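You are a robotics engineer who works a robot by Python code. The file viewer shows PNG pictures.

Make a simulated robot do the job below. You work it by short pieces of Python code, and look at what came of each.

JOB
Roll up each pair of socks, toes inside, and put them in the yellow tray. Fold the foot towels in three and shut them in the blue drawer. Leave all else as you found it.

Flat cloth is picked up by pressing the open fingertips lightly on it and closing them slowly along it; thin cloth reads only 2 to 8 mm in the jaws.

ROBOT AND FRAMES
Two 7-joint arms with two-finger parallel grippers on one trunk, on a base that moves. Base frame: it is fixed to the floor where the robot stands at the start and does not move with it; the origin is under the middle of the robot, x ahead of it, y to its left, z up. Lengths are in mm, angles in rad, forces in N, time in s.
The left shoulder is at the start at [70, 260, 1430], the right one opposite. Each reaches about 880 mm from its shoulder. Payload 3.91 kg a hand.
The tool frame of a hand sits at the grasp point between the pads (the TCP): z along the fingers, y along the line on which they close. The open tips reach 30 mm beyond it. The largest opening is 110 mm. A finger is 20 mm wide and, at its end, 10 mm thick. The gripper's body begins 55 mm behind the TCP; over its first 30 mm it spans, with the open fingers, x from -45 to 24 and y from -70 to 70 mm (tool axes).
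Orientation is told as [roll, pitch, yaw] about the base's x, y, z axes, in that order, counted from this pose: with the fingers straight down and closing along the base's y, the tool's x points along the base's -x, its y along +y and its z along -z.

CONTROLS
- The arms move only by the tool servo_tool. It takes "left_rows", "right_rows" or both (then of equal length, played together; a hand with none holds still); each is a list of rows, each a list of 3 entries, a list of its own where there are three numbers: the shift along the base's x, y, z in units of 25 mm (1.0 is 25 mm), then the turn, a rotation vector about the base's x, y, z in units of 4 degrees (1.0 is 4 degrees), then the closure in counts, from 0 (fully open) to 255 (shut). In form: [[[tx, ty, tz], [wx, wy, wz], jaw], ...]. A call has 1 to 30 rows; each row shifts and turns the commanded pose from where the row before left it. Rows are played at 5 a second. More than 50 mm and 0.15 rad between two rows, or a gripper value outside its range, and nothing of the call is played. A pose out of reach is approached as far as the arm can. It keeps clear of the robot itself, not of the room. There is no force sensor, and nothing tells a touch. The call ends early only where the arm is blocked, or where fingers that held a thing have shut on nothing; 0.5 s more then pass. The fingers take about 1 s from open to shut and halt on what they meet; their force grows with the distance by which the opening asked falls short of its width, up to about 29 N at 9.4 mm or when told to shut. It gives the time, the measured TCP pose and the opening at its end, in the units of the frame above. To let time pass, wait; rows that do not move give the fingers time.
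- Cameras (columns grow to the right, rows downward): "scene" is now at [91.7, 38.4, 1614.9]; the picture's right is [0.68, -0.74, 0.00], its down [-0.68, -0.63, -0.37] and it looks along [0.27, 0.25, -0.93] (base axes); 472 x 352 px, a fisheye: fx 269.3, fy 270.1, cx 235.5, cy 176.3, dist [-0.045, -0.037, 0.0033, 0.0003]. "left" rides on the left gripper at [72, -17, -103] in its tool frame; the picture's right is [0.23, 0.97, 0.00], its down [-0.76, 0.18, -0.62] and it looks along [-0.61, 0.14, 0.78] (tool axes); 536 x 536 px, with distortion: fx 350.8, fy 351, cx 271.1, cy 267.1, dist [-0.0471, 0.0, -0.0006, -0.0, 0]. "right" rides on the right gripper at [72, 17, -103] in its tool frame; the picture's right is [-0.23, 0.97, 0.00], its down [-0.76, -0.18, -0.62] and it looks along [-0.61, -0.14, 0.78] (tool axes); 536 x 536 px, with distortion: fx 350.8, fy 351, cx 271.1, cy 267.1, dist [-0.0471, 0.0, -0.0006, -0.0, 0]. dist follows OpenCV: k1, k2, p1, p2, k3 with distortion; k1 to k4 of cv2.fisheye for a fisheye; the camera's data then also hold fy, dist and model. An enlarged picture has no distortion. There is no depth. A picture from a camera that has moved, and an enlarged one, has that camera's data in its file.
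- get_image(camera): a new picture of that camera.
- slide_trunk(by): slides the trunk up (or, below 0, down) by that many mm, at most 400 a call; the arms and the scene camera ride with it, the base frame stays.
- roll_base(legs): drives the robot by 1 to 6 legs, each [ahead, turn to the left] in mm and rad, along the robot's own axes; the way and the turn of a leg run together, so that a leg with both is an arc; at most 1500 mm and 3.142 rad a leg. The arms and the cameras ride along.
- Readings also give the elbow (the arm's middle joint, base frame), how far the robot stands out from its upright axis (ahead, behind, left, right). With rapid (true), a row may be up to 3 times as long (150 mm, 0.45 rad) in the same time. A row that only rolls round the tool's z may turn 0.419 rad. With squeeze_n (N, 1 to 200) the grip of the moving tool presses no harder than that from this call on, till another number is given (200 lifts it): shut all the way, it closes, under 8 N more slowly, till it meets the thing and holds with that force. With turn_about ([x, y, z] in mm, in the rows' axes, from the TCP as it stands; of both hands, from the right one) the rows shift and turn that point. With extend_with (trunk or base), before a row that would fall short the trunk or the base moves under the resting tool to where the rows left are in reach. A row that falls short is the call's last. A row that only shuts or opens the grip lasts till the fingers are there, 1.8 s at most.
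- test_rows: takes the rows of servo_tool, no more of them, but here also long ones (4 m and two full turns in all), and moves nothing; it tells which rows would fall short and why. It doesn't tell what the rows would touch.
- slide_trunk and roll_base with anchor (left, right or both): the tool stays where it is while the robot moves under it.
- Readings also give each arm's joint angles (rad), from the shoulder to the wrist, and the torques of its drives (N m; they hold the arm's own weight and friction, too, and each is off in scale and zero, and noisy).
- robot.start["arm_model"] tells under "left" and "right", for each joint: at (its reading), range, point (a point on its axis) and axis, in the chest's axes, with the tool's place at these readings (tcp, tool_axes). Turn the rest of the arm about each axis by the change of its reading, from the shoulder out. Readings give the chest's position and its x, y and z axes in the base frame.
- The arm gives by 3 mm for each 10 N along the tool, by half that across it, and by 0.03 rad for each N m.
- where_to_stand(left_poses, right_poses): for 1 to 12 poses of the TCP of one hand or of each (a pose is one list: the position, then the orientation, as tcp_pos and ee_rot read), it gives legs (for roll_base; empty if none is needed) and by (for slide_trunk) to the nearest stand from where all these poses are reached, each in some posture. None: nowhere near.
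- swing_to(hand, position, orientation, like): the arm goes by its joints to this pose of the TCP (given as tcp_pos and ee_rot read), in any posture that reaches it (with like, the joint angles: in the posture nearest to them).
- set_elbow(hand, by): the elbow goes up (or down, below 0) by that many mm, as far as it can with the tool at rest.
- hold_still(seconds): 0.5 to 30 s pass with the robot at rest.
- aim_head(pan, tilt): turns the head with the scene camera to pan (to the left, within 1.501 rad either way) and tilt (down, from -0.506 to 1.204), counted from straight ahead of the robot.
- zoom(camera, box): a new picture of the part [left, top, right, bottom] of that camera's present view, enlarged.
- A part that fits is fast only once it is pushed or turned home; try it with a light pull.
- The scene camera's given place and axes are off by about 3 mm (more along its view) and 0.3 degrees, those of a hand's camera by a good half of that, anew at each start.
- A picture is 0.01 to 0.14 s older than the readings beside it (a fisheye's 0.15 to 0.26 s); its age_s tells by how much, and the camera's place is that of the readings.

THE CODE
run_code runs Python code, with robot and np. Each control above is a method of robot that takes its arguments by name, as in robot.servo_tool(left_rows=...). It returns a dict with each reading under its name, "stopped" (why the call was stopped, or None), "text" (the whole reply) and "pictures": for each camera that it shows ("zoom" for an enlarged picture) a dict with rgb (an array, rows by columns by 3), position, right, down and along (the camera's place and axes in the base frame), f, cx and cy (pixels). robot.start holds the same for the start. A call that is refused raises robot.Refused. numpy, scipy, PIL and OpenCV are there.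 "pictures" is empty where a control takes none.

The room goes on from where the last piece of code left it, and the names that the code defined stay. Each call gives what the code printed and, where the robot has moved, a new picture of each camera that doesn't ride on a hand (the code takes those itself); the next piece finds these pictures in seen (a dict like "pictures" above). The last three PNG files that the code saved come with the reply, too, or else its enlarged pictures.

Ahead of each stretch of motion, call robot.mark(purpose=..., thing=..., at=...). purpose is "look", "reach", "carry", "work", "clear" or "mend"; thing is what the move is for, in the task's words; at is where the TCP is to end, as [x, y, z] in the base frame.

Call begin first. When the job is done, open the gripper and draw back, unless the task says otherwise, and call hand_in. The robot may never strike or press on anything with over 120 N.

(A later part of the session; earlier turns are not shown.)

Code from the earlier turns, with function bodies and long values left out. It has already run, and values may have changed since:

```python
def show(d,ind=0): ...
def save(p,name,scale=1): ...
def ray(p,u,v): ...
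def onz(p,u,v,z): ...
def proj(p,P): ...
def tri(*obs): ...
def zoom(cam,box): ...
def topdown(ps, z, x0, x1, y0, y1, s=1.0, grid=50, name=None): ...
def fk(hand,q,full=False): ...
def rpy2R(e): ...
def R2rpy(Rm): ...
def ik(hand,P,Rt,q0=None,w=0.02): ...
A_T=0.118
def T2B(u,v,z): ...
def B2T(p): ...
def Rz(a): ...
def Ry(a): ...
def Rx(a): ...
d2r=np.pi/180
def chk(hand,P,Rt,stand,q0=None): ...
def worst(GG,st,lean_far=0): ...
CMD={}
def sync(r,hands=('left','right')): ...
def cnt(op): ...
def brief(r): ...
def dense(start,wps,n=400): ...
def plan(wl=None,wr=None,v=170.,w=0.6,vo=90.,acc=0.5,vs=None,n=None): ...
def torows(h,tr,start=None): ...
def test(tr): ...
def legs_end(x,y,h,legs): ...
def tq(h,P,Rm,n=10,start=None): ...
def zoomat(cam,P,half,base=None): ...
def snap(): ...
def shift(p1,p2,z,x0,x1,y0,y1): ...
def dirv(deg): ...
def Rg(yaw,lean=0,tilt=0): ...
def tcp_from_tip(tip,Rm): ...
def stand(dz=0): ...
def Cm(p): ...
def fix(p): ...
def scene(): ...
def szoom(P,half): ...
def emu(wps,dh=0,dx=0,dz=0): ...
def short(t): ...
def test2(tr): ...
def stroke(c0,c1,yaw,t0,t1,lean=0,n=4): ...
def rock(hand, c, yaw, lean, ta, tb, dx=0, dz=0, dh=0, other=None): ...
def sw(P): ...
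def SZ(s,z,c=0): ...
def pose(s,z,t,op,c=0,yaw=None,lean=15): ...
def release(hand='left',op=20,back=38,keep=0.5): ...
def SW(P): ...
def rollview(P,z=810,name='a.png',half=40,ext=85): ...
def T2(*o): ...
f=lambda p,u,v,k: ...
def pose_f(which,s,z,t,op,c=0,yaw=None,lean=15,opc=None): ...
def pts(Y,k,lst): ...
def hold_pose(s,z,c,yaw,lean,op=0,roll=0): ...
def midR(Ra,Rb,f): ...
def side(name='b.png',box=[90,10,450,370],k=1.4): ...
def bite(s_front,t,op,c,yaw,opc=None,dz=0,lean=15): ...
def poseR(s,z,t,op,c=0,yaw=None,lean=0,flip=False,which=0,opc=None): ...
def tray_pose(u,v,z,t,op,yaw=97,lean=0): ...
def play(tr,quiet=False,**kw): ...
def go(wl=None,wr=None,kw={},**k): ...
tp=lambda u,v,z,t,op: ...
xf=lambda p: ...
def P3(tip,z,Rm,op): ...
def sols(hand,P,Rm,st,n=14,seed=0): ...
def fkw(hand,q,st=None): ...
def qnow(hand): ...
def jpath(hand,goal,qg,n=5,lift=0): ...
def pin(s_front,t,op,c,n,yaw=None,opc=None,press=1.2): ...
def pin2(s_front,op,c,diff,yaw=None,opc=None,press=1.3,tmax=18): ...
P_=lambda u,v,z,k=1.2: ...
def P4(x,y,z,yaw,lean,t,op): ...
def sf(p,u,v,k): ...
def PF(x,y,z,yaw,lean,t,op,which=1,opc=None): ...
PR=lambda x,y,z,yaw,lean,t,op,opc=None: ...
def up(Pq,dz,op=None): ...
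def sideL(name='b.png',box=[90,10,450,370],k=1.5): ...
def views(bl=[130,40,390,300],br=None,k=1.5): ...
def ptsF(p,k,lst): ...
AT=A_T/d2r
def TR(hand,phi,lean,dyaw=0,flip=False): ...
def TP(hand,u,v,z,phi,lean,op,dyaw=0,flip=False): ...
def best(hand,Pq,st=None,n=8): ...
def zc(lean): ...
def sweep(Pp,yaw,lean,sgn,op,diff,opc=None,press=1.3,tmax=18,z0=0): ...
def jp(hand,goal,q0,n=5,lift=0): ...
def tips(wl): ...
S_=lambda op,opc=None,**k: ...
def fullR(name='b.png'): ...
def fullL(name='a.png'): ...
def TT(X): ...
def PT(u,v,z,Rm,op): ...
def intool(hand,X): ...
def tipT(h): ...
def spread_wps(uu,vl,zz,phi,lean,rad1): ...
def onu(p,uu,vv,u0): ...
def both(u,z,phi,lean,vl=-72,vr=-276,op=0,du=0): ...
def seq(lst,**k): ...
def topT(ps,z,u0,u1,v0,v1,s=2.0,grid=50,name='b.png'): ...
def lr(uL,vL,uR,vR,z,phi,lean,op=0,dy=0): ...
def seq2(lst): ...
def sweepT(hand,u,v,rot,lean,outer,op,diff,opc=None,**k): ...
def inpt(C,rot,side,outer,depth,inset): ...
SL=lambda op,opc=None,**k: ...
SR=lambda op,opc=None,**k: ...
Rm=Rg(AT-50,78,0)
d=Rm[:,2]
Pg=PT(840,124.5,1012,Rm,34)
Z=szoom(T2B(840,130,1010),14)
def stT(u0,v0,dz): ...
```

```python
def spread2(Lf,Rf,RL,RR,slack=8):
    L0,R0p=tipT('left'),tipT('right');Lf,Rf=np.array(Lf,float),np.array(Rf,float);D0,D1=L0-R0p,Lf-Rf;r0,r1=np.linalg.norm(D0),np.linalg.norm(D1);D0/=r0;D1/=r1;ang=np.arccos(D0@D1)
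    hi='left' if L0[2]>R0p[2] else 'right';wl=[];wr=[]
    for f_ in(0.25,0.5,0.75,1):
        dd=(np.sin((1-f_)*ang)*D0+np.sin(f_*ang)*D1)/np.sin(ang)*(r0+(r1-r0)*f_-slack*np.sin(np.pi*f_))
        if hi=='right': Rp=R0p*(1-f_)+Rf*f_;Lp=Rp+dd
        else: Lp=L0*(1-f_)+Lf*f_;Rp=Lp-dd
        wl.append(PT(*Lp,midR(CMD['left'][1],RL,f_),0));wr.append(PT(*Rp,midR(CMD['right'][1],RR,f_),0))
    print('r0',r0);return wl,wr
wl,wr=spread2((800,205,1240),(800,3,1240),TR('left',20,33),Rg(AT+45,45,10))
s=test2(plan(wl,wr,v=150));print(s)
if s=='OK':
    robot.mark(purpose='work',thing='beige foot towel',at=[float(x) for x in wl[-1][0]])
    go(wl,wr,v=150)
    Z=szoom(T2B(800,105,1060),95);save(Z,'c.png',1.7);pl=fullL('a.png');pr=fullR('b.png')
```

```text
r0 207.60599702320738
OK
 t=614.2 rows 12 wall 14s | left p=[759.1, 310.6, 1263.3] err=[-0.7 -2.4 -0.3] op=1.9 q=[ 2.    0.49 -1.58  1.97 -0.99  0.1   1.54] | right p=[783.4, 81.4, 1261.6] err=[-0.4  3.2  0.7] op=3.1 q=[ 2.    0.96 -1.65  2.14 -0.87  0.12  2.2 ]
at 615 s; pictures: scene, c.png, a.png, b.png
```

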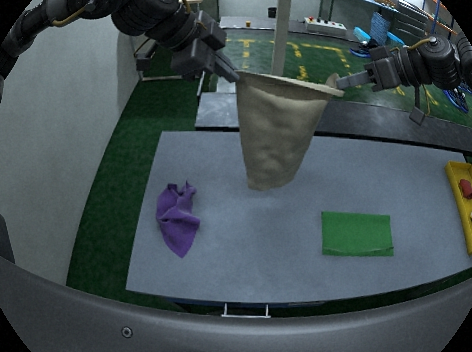

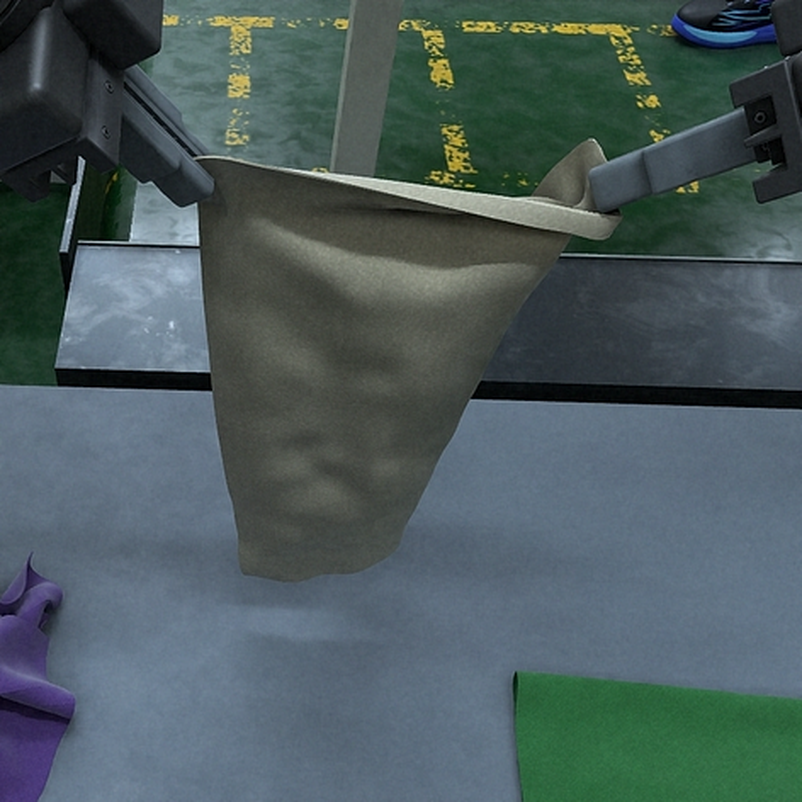

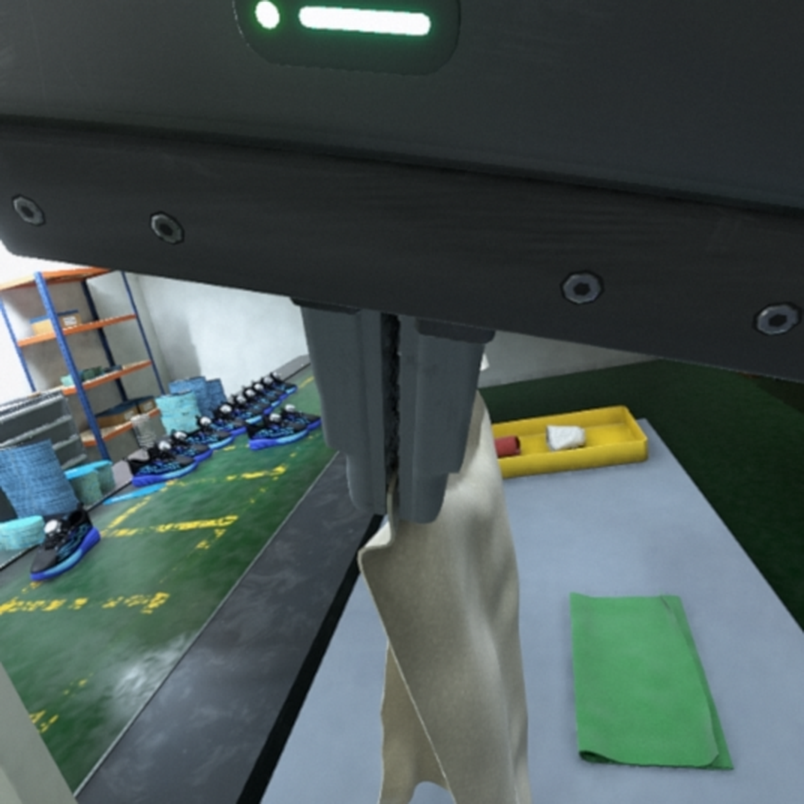

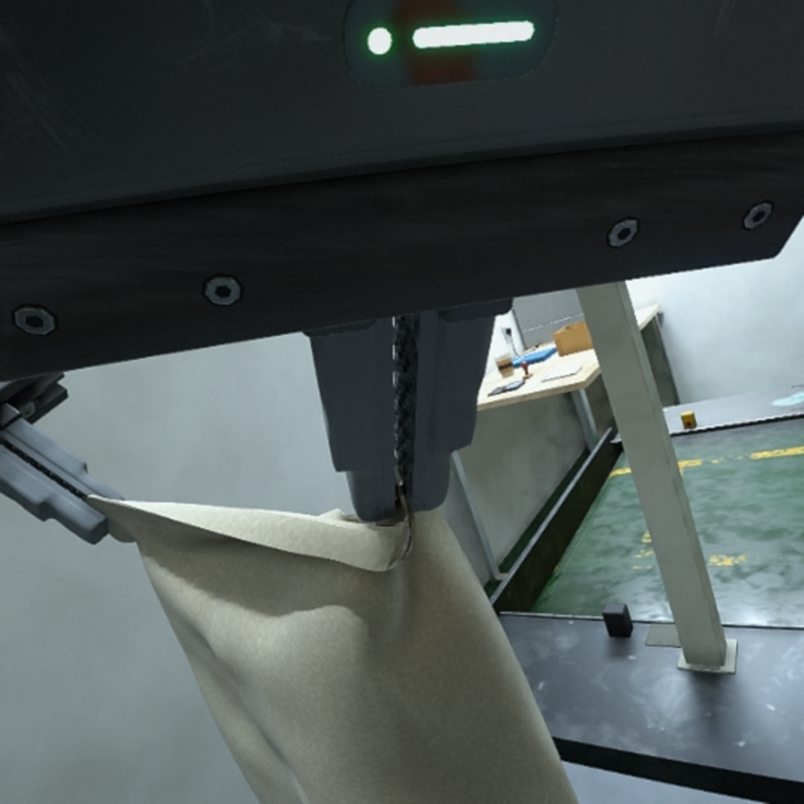

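```python
for ry,rl,t in[(20,45,10),(15,40,20),(10,35,30),(5,30,35),(25,30,30)]:
    for u in(800,830):
        print(ry,rl,t,u,test2(plan([TP('left',u,200,1225,20,33,0)],[PT(u,9,1225,Rg(AT+ry,rl,t),0)],v=80)))
```

```text
20 45 10 800 OK
20 45 10 830 OK
15 40 20 800 OK
15 40 20 830 OK
10 35 30 800 OK
10 35 30 830 OK
5 30 35 800 OK
5 30 35 830 OK
25 30 30 800 OK
25 30 30 830 OK
at 617 s; pictures: scene
```

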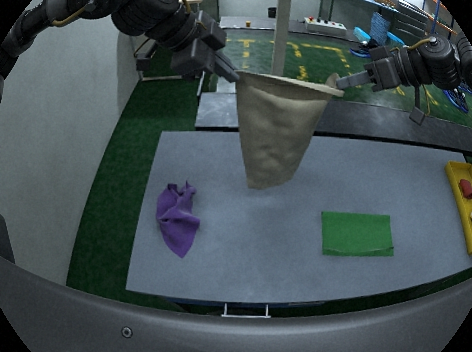

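```python
for ry,rl,t in[(-5,35,35),(-15,40,40),(-25,45,45),(-35,50,45),(-20,30,55),(-35,45,60),(-45,55,50)]:
    Rm=Rg(AT+ry,rl,t)
    print(ry,rl,t,np.round(B2T(Rm[:,2]),2),np.round(B2T(Rm[:,1]),2),test2(plan([TP('left',800,200,1225,20,33,0)],[PT(800,9,1225,Rm,0)],v=80))[:60],best('right',PT(760,9,1160,Rm,0),n=4))
```

```text
-5 35 35 [ 0.61  0.42 -0.67] [0.07 0.82 0.57] row 8, 9, 10 (row 8: joint 7 at its end (1 is at the shoulde 0.03 [ 2.28  0.77 -2.3   2.48 -0.56 -0.52 -2.97]
-15 40 40 [ 0.75  0.31 -0.59] [0.2  0.74 0.64] row 8, 9, 10, 11 (row 8: joint 7 at its end (1 is at the sho none
-25 45 45 [ 0.85  0.15 -0.5 ] [0.3  0.64 0.71] row 8, 9, 10, 11, 12, 13 (row 8: joint 7 at its end (1 is at none
-35 50 45 [ 0.89 -0.07 -0.45] [0.41 0.58 0.71] row 8, 9, 10, 11, 12, 13, 14, 15 (row 8: joint 7 at its end  none
-20 30 55 [ 0.71  0.5  -0.5 ] [0.2  0.54 0.82] row 9, 10, 11, 12 (row 9: joint 7 at its end (1 is at the sh none
-35 45 60 [ 0.93  0.1  -0.35] [0.29 0.41 0.87] row 10, 11, 12, 13, 14 (row 10: joint 3, 7 at its end (1 is  none
-45 55 50 [ 0.89 -0.27 -0.37] [0.45 0.45 0.77] row 8, 9, 10, 11, 12, 13, 14, 15, 16, 17 (row 8: joint 7 at  none
at 617 s; pictures: scene
```

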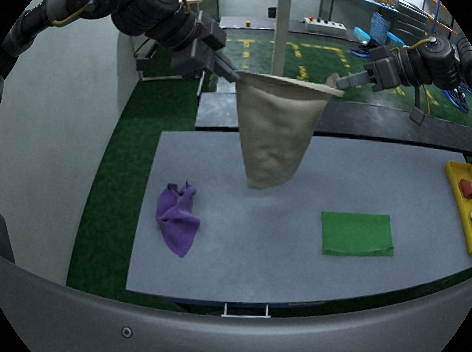

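```python
wl,wr=[TP('left',800,200,1228,20,28,0)],[PT(800,9,1228,Rg(AT+14,32,28),0)]
s=test2(plan(wl,wr,v=80));print(s)
go(wl,wr,v=80)
Z=szoom(T2B(800,105,1060),95);save(Z,'c.png',1.7);pl=fullL('a.png');pr=fullR('b.png')
```

```text
OK
 t=619.0 rows 8 wall 7s | left p=[760.0, 305.8, 1251.9] err=[-0.2  0.1 -1. ] op=1.9 q=[ 2.02  0.43 -1.61  1.95 -1.05  0.09  1.58] | right p=[782.9, 85.8, 1250.1] err=[ 0.2 -0.5 -0.4] op=2.7 q=[ 2.    0.89 -1.63  2.15 -0.98  0.07  2.85]
at 620 s; pictures: scene, c.png, a.png, b.png
```

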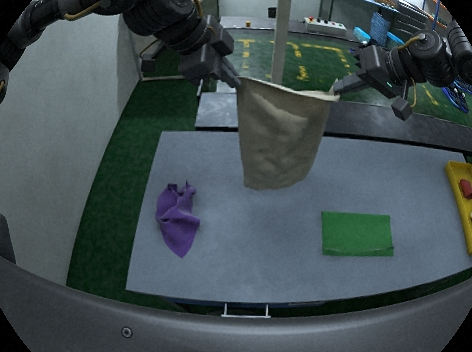

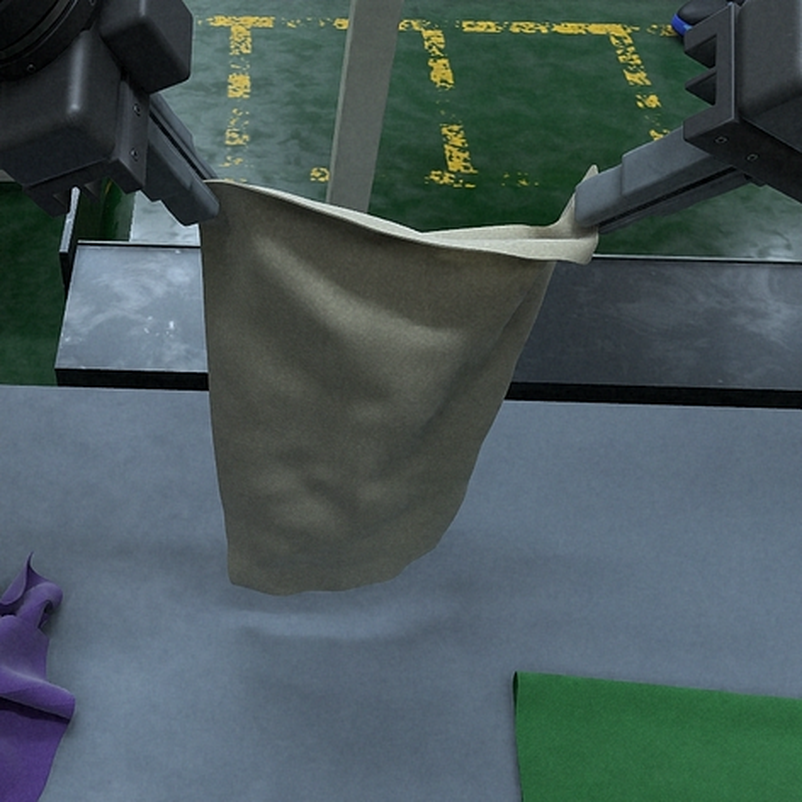

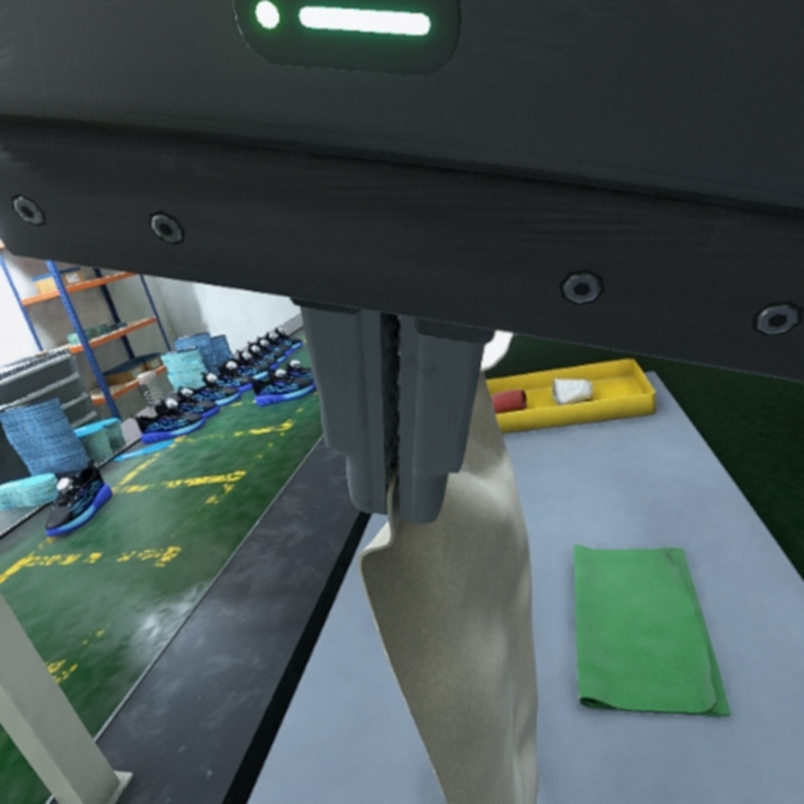

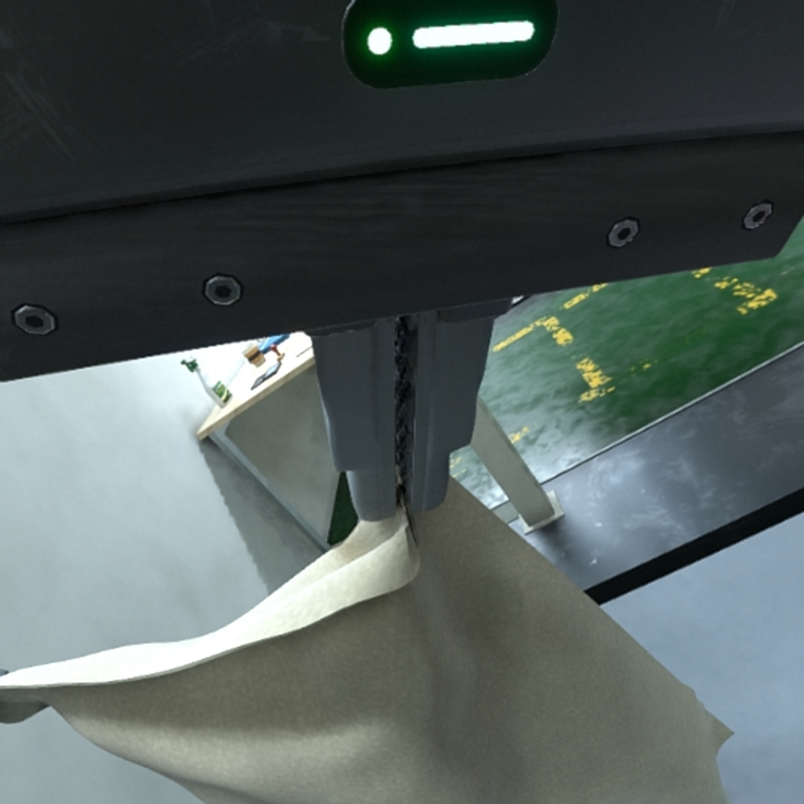

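```python
for z in(825,840,855): print(z,TT(onz(*sf(pr,733,733,1.5),z)),[TT(onz(*f(Z,*px,1.7),z))[:2] for px in[(232,583),(280,596),(395,577),(440,545)]])
pr2=side('b.png',[0,0,200,200],1.5)
```

```text
825 [913.8 -30.9 825. ] [array([836.2, 174.1]), array([824.4, 132.2]), array([848.1,  31. ]), array([884.3, -12.3])]
840 [906.3 -31.4 840. ] [array([826.4, 174.3]), array([814.9, 133.4]), array([838.1,  34.4]), array([873.5,  -8. ])]
855 [898.9 -31.8 855. ] [array([816.7, 174.6]), array([805.5, 134.6]), array([828.1,  37.7]), array([862.8,  -3.7])]
at 620 s; pictures: b.png
```

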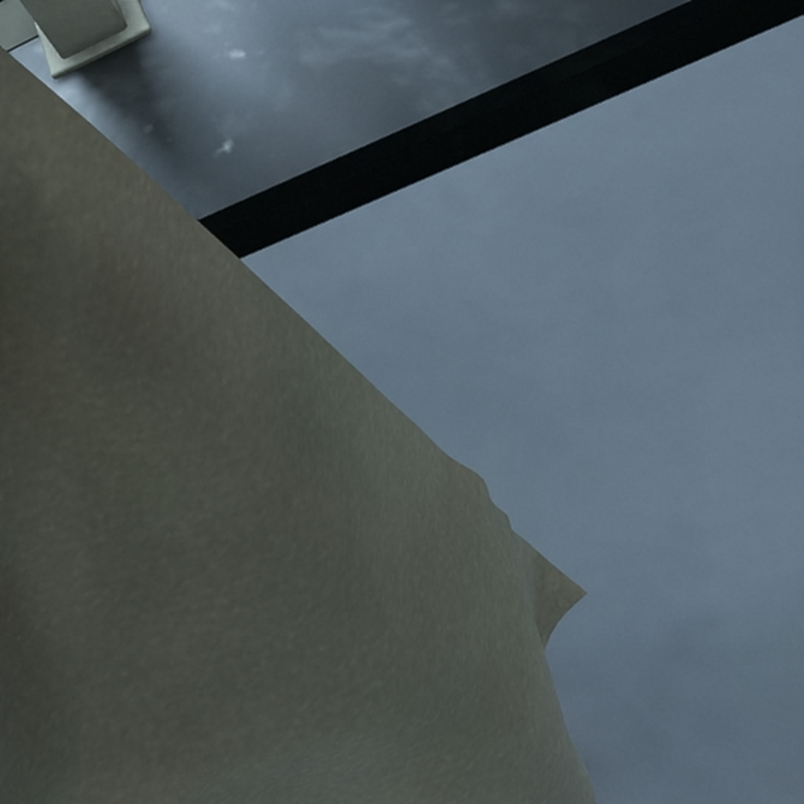

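```python
robot.mark(purpose='work',thing='beige foot towel',at=[float(x) for x in T2B(500,200,1133)])
r=robot.roll_base(legs=[[-425,0.009]]);sync(r);brief(r)
x,y,h=r['robot x, y, heading'];print(TT(np.array([x,y,0.])),(h-A_T)/d2r,tipT('left'),tipT('right'))
Z=szoom(T2B(420,105,1000),100);save(Z,'c.png',1.7);pr=fullR('b.png')
```

```text
t=623.7 stopped=None
 left p=[339.9, 265.6, 1251.8] rpy=[0.387, -0.457, -1.616] op=1.9 q=[2.016, 0.426, -1.607, 1.951, -1.054, 0.091, 1.576] tq=[20.14, -0.32, 8.46, -2.56, 1.13, -0.23, -0.27]
 right p=[366.3, 46.0, 1249.8] rpy=[0.56, -0.487, 0.093] op=2.7 q=[2.004, 0.892, -1.628, 2.147, -0.984, 0.077, 2.85] tq=[11.84, -3.35, 11.24, -5.32, 1.06, -0.1, -0.04]
 base=[-173.0, 165.5, 0.125] chest=[-174.0, 167.7, 1308.8]
[-152.3  184.7    0. ] 0.4010704565915766 [ 377.98  209.8  1226.87] [ 381.46   18.19 1227.34]
at 624 s; pictures: scene, c.png, b.png
```

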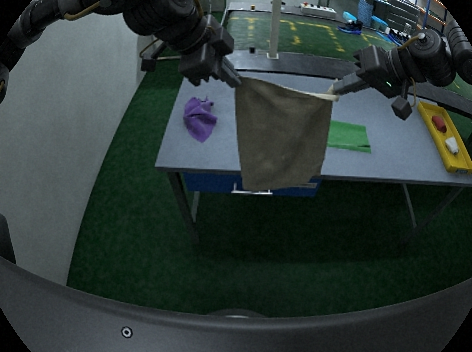

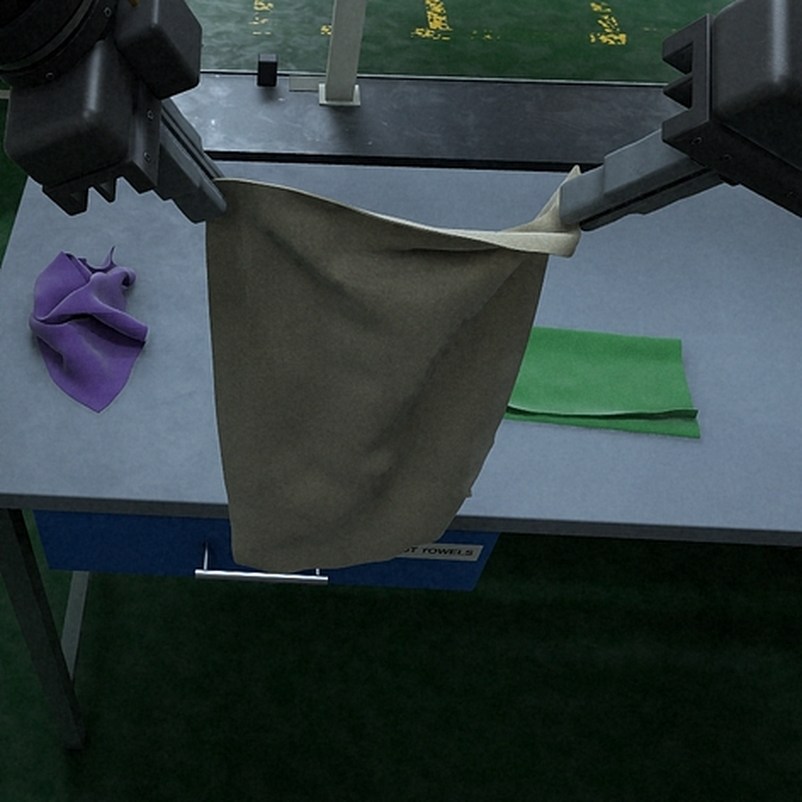

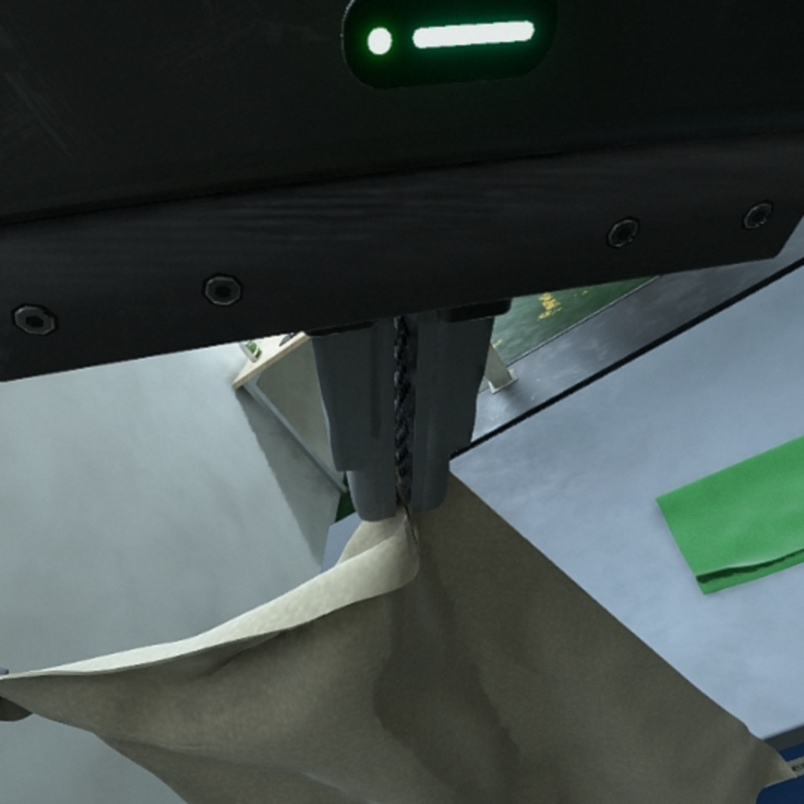

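```python
wl,wr=[TP('left',372,222,1137,20,28,0)],[PT(372,28,1128,Rg(AT+16,32,28),0)]
s=test2(plan(wl,wr,v=80));print(s)
go(wl,wr,v=90)
r=robot.roll_base(legs=[[128,-0.005]]);sync(r)
x,y,h=r['robot x, y, heading'];print(r['stopped'],TT(np.array([x,y,0.])),(h-A_T)/d2r,tipT('left'),tipT('right'))
Z=szoom(T2B(500,115,950),85);save(Z,'c.png',1.7);pr=fullR('b.png')
```

```text
OK
 t=629.1 rows 9 wall 7s | left p=[332.0, 277.2, 1162.3] err=[-0.6  0.   0.4] op=1.9 q=[ 1.84  0.47 -1.66  2.04 -0.99 -0.1   1.5 ] | right p=[355.1, 54.1, 1150.7] err=[-1.  -0.3  0.2] op=2.7 q=[ 1.79  0.9  -1.7   2.22 -0.85 -0.15  2.74]
None [-25.2 189.2   0. ] 0.0 [ 501.43  218.28 1136.01] [ 499.86   23.77 1127.41]
at 631 s; pictures: scene, c.png, b.png
```

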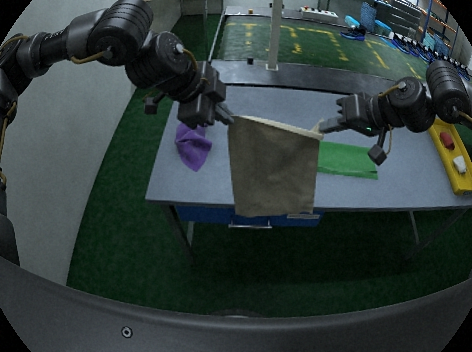

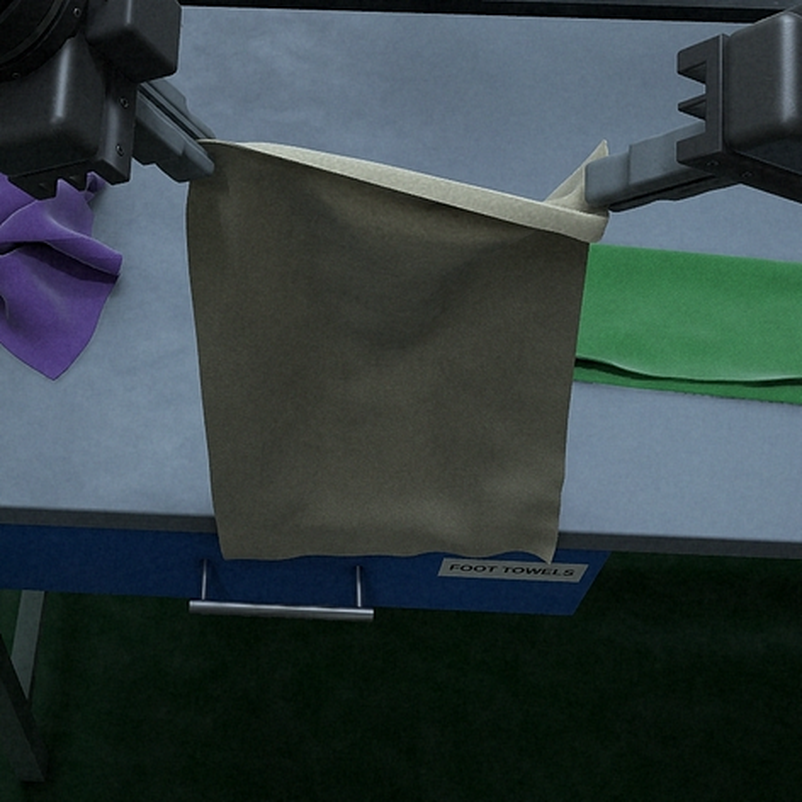

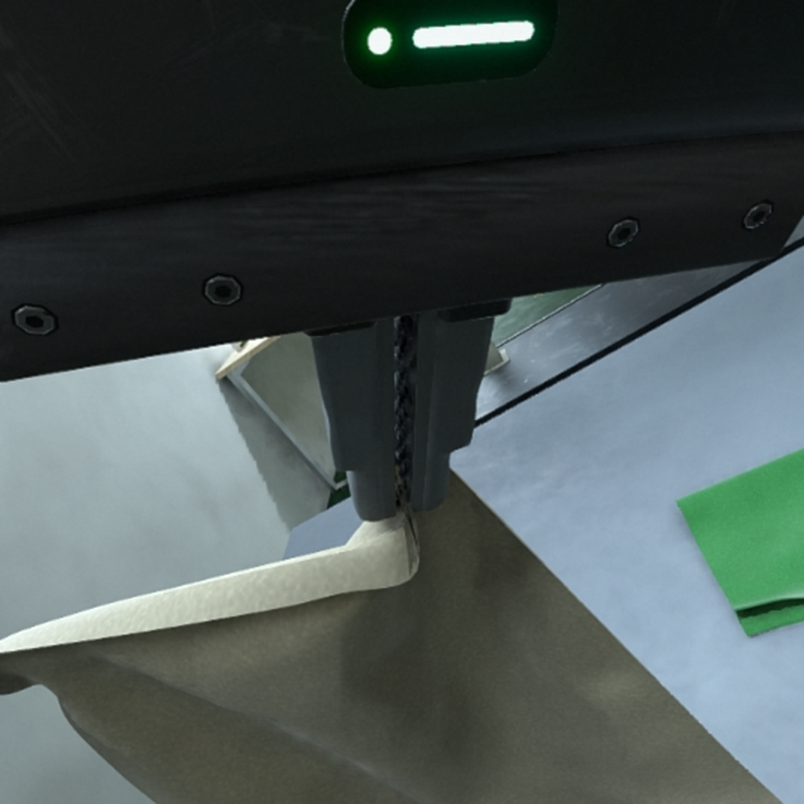

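```python
for px in[(225,558),(380,556),(551,563),(217,512),(560,520)]: print(px,np.round(onu(*f(Z,*px,1.7),492)))
print('edge',TT(onz(*f(Z,150,511,1.7),800)),TT(onz(*f(Z,650,534,1.7),800)))
def LR(u,z,phi,lean,ry,rl,t,vl=216,vr=21,dzr=-6,dur=0): return TP('left',u,vl,z,phi,lean,0),PT(u+dur,vr,z+dzr,Rg(AT+ry,rl,t),0)
def seqf(fn,lst):
    a=[fn(*x) for x in lst];return [x[0] for x in a],[x[1] for x in a]
lay=[(560,1125,20,26,10,30,28),(640,1065,22,24,3,30,26),(700,1000,28,22,0,32,24),(735,945,32,20,0,34,22)]
wl,wr=seqf(LR,lay);print(test2(plan(wl,wr,v=130)))
```

```text
(225, 558) [492. 203. 739.]
(380, 556) [492.  86. 753.]
(551, 563) [492. -42. 754.]
(217, 512) [492. 209. 810.]
(560, 520) [492. -33. 819.]
edge [496.2 257.7 800. ] [ 494.6 -101.9  800. ]
OK
at 633 s; pictures: scene
```

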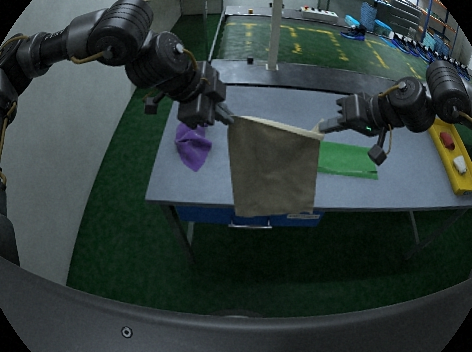

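```python
wl,wr=seqf(LR,[(570,1136,20,26,10,30,28,220,26,-16),(632,1133,22,24,5,30,26,222,28,-20)])
print(test2(plan(wl,wr,v=110)))
go(wl,wr,v=100)
Z=szoom(T2B(520,100,830),55);save(Z,'c.png',1.7);pr=fullR('b.png')
```

```text
OK
 t=635.1 rows 10 wall 10s | left p=[588.0, 305.3, 1158.9] err=[-1.8 -0.5  0.5] op=1.9 q=[ 1.82  0.33 -1.75  1.51 -0.96  0.05  1.17] | right p=[609.7, 87.8, 1136.7] err=[-2.2 -0.2  0.3] op=2.7 q=[ 1.74  0.68 -1.73  1.74 -0.85 -0.1   2.66]
at 636 s; pictures: scene, c.png, b.png
```

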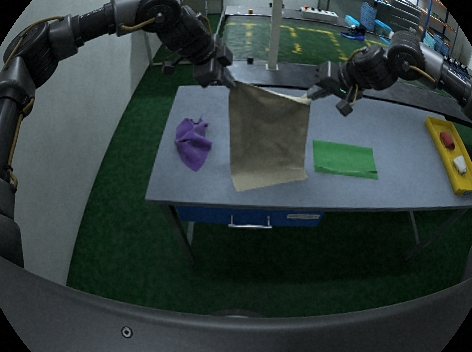

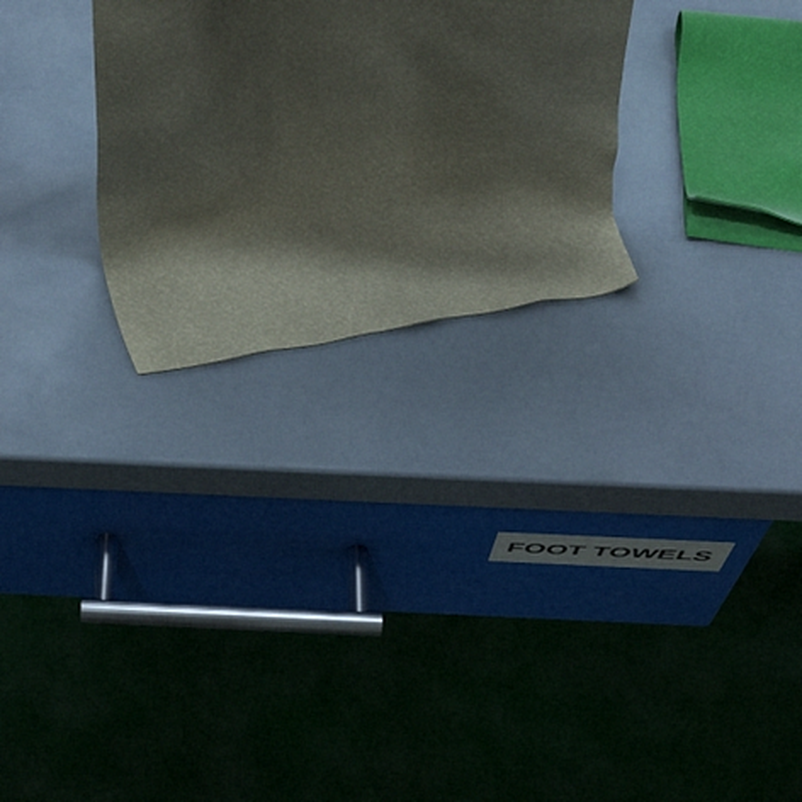

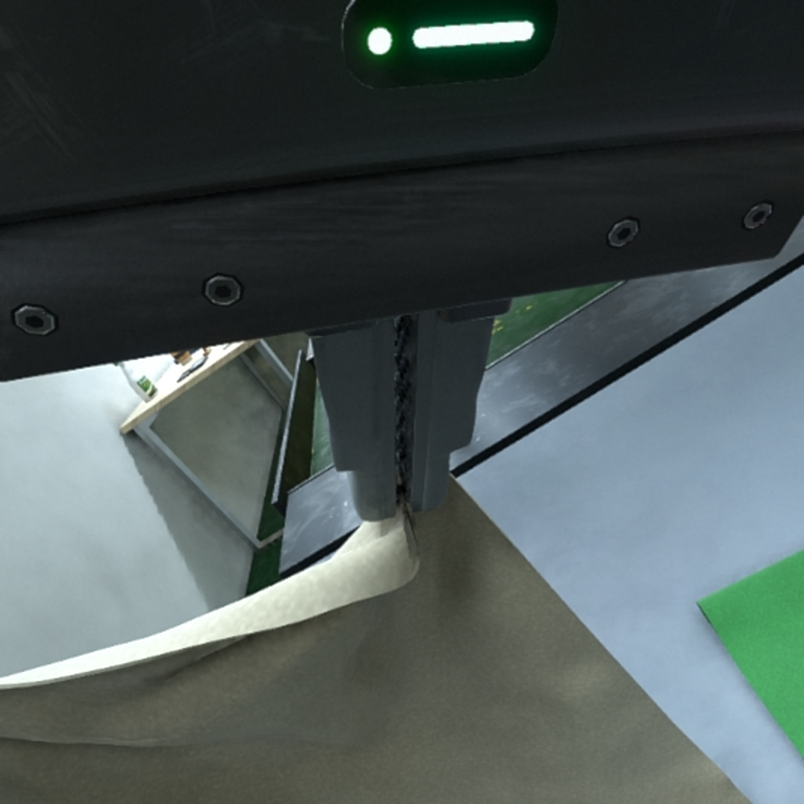

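```python
print(TT(onz(*f(Z,138,373,1.7),801.5)),TT(onz(*f(Z,637,279,1.7),803)))
wl,wr=seqf(LR,[(690,1076,24,23,3,30,26,224,32,-14,-14),(745,1022,28,22,0,32,24,226,35,-8,-22)])
print(test2(plan(wl,wr,v=110)))
go(wl,wr,v=110)
Z=szoom(T2B(640,110,850),60);save(Z,'c.png',1.7);topT([Z],802,480,800,-100,300,2.0);
```

```text
[539.6 205.6 801.5] [602.1 -27.  803. ]
OK
 t=638.8 rows 10 wall 10s | left p=[696.4, 322.0, 1047.4] err=[-2.5  0.2  0.8] op=1.9 q=[ 1.61  0.14 -1.88  0.94 -0.73  0.11  0.82] | right p=[696.5, 107.9, 1038.4] err=[-2.8  0.2  1.2] op=2.7 q=[ 1.57  0.48 -1.8   1.32 -0.68 -0.13  2.51]
at 639 s; pictures: scene, c.png, b.png
```

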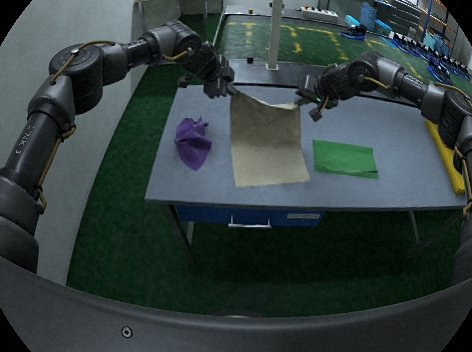

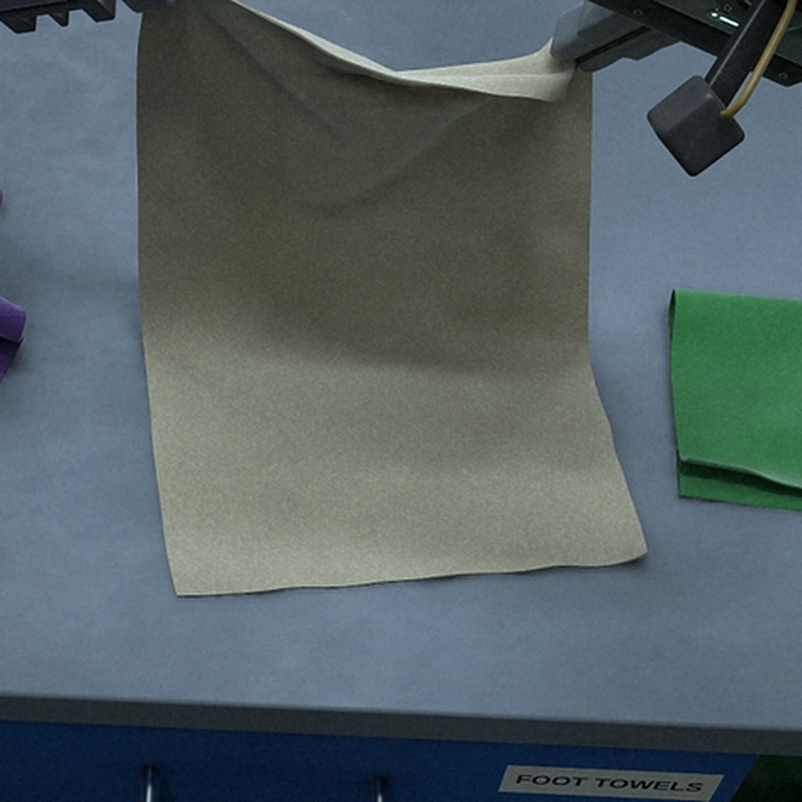

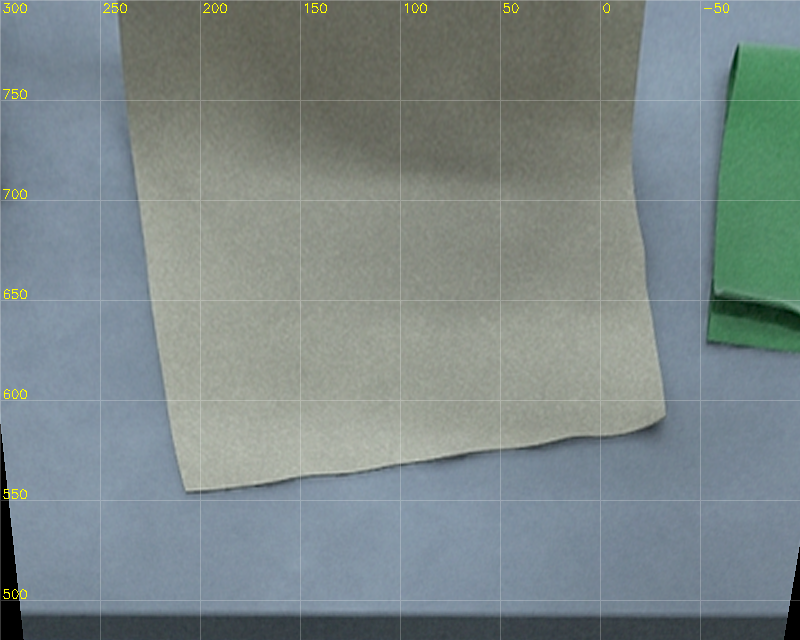

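```python
cl,cr=tuple(CMD['left']),tuple(CMD['right'])
for dx in(265,230):
    print(dx,test2(plan(emu([cl],0,dx,0),emu([cr],0,dx,0),v=150)))
```

```text
265 row 10, 11 (row 10: joint 7 at its end (1 is at the shoulder); short by 5.0 mm and 0.0 rad; the last pose is in reach with the tru
230 OK
at 639 s; pictures: scene
```

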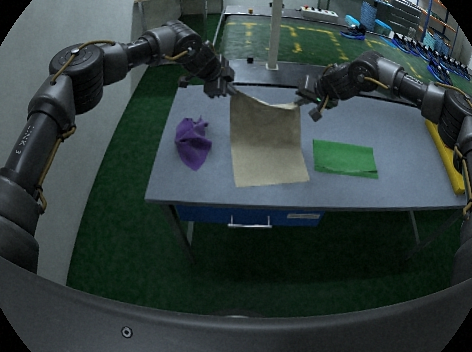

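```python
r=robot.roll_base(legs=[[230,0]],anchor='both');sync(r)
x,y,h=r['robot x, y, heading'];print(r['stopped'],TT(np.array([x,y,0.])),(h-A_T)/d2r,tipT('left'),tipT('right'))
rot=8.5;ax=np.array([np.cos(rot*d2r),np.sin(rot*d2r)]);lat=np.array([-ax[1],ax[0]]);E2m=np.array([571.,87.5])
def AX(s,c): return E2m+ax*s+lat*c
def LRa(s,z,phi,lean,ry,rl,t,cl=111,cr=-86,dzr=-4,dsr=0): return TP('left',*AX(s,cl),z,phi,lean,0,rot),PT(*AX(s+dsr,cr),z+dzr,Rg(AT+rot+ry,rl,t),0)
for h_ in('left','right'): d_=tipT(h_)[:2]-E2m;print(h_,d_@ax,d_@lat)
wl,wr=seqf(LRa,[(232,978,24,22,-8,28,24,112,-82,-6,-35),(278,928,20,22,-10,25,24,112,-83,-6,-25)])
s=test2(plan(wl,wr,v=100));print(s)
if s=='OK':
    go(wl,wr,v=100)
    Z=szoom(T2B(720,120,850),70);save(Z,'c.png',1.7);topT([Z],802,520,900,-80,320,2.0);pr=fullR('a.png')
```

```text
None [202.7 185.7   0. ] -0.057295779513081575 [ 740.95  224.78 1023.36] [ 718.78   34.01 1015.1 ]
left 188.37237448741487 110.65723348644705
right 138.25449813603893 -74.74739090434231
OK
 t=647.2 rows 10 wall 9s | left p=[782.3, 344.0, 954.2] err=[-1.   0.3  0.1] op=1.9 q=[ 1.48  0.34 -1.87  1.54 -0.76 -0.3   1.2 ] | right p=[810.2, 128.7, 946.9] err=[-0.8  0.2  0.1] op=2.7 q=[ 1.41  0.58 -1.83  1.64 -0.65 -0.33  2.59]
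at 647 s; pictures: scene, c.png, b.png, a.png
```

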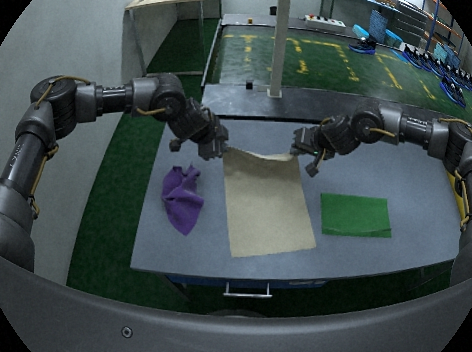

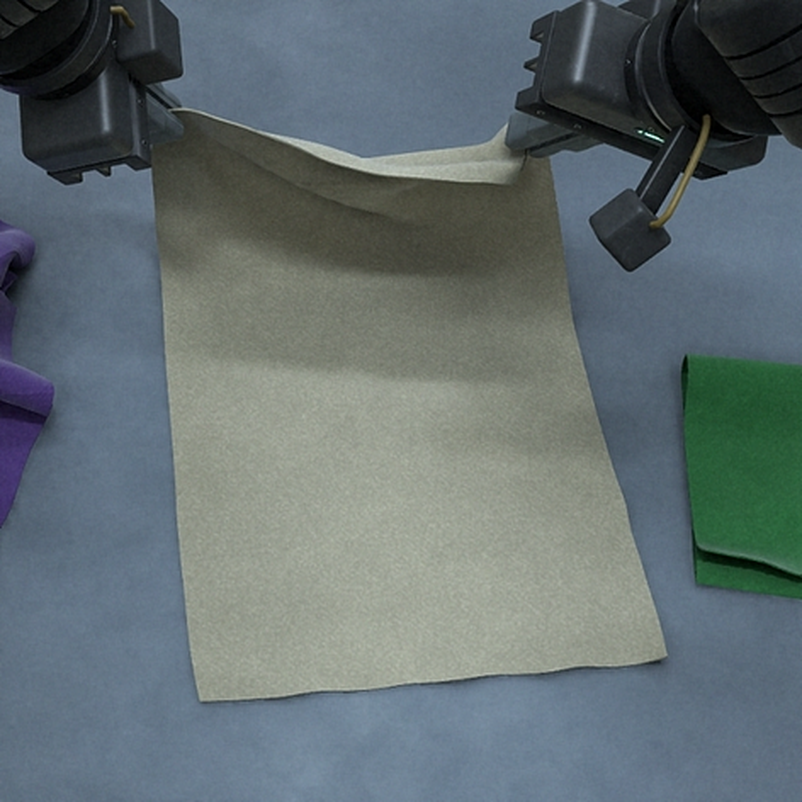

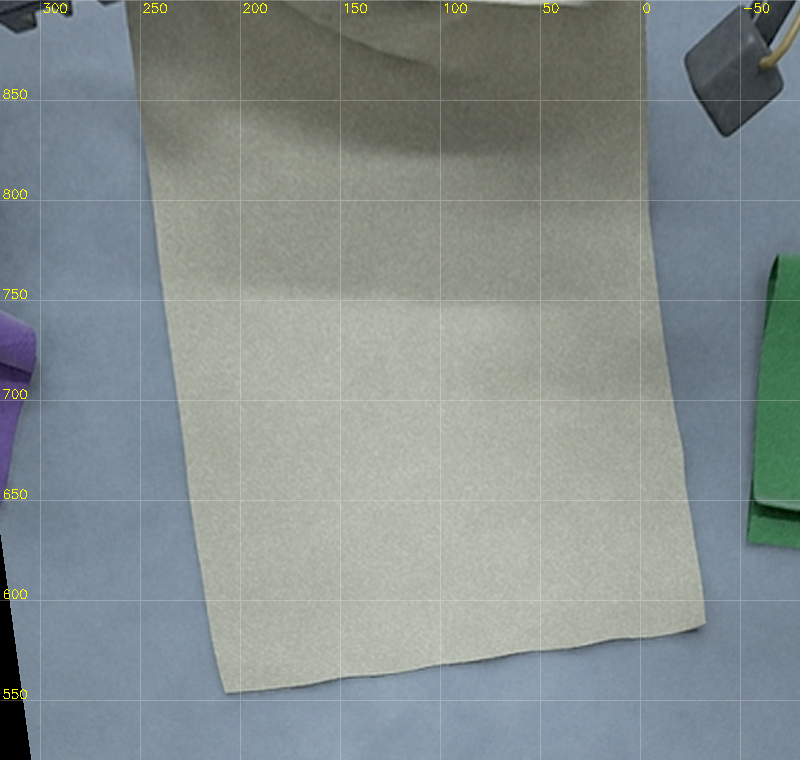

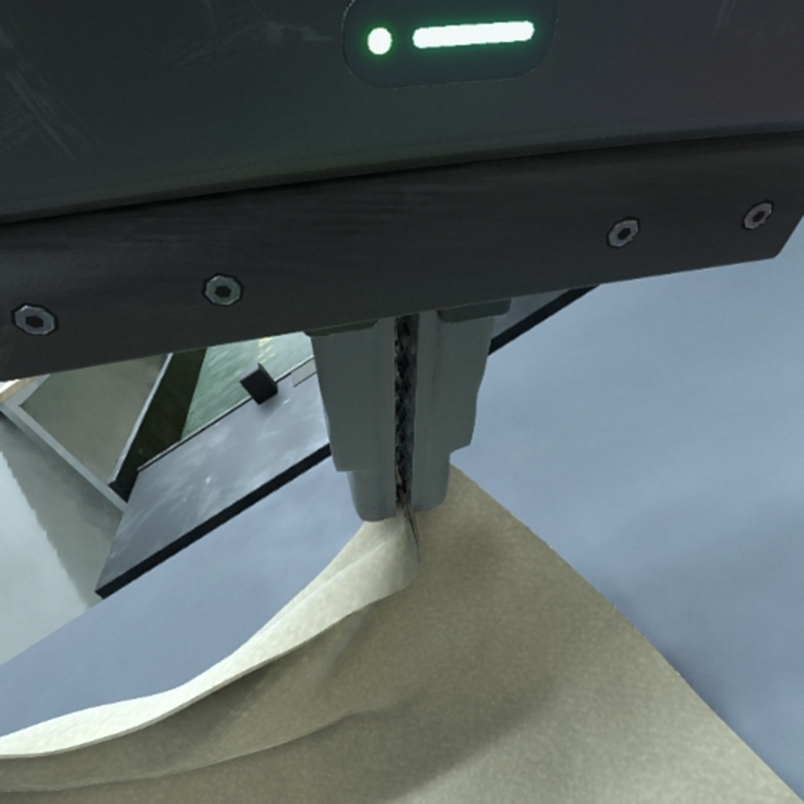

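```python
rot=8.0;ax=np.array([np.cos(rot*d2r),np.sin(rot*d2r)]);lat=np.array([-ax[1],ax[0]]);E2m=np.array([570.,88.])
for ry in(-32,-24,-16):
    wl,wr=seqf(LRa,[(240,900,25,20,-10+(ry+10)*.4,22,24,111,-87,-3,-10),(200,860,30,19,-10+(ry+10)*.8,18,24,111,-90,-2,0),(166,820,35,18,ry,15,24,111,-93,-2,3)])
    s=test2(plan(wl,wr,v=100));print(ry,s)
    if s=='OK': break
if s=='OK':
    go(wl,wr,v=100)
    Z=szoom(T2B(720,120,820),70);topT([Z],804,520,900,-80,320,2.2);pr=fullR('c.png');pl=fullL('a.png')
```

```text
-32 OK
 t=650.1 rows 11 wall 9s | left p=[669.4, 308.6, 843.4] err=[-0.3 -0.3  0. ] op=1.9 q=[ 1.25  0.25 -2.1   1.77 -0.51 -0.99  1.18] | right p=[732.1, 98.4, 844.8] err=[ 0.2 -0.3  0.3] op=2.7 q=[ 1.2   0.61 -1.85  1.72 -0.6  -0.55  2.87]
at 650 s; pictures: scene, b.png, c.png, a.png
```

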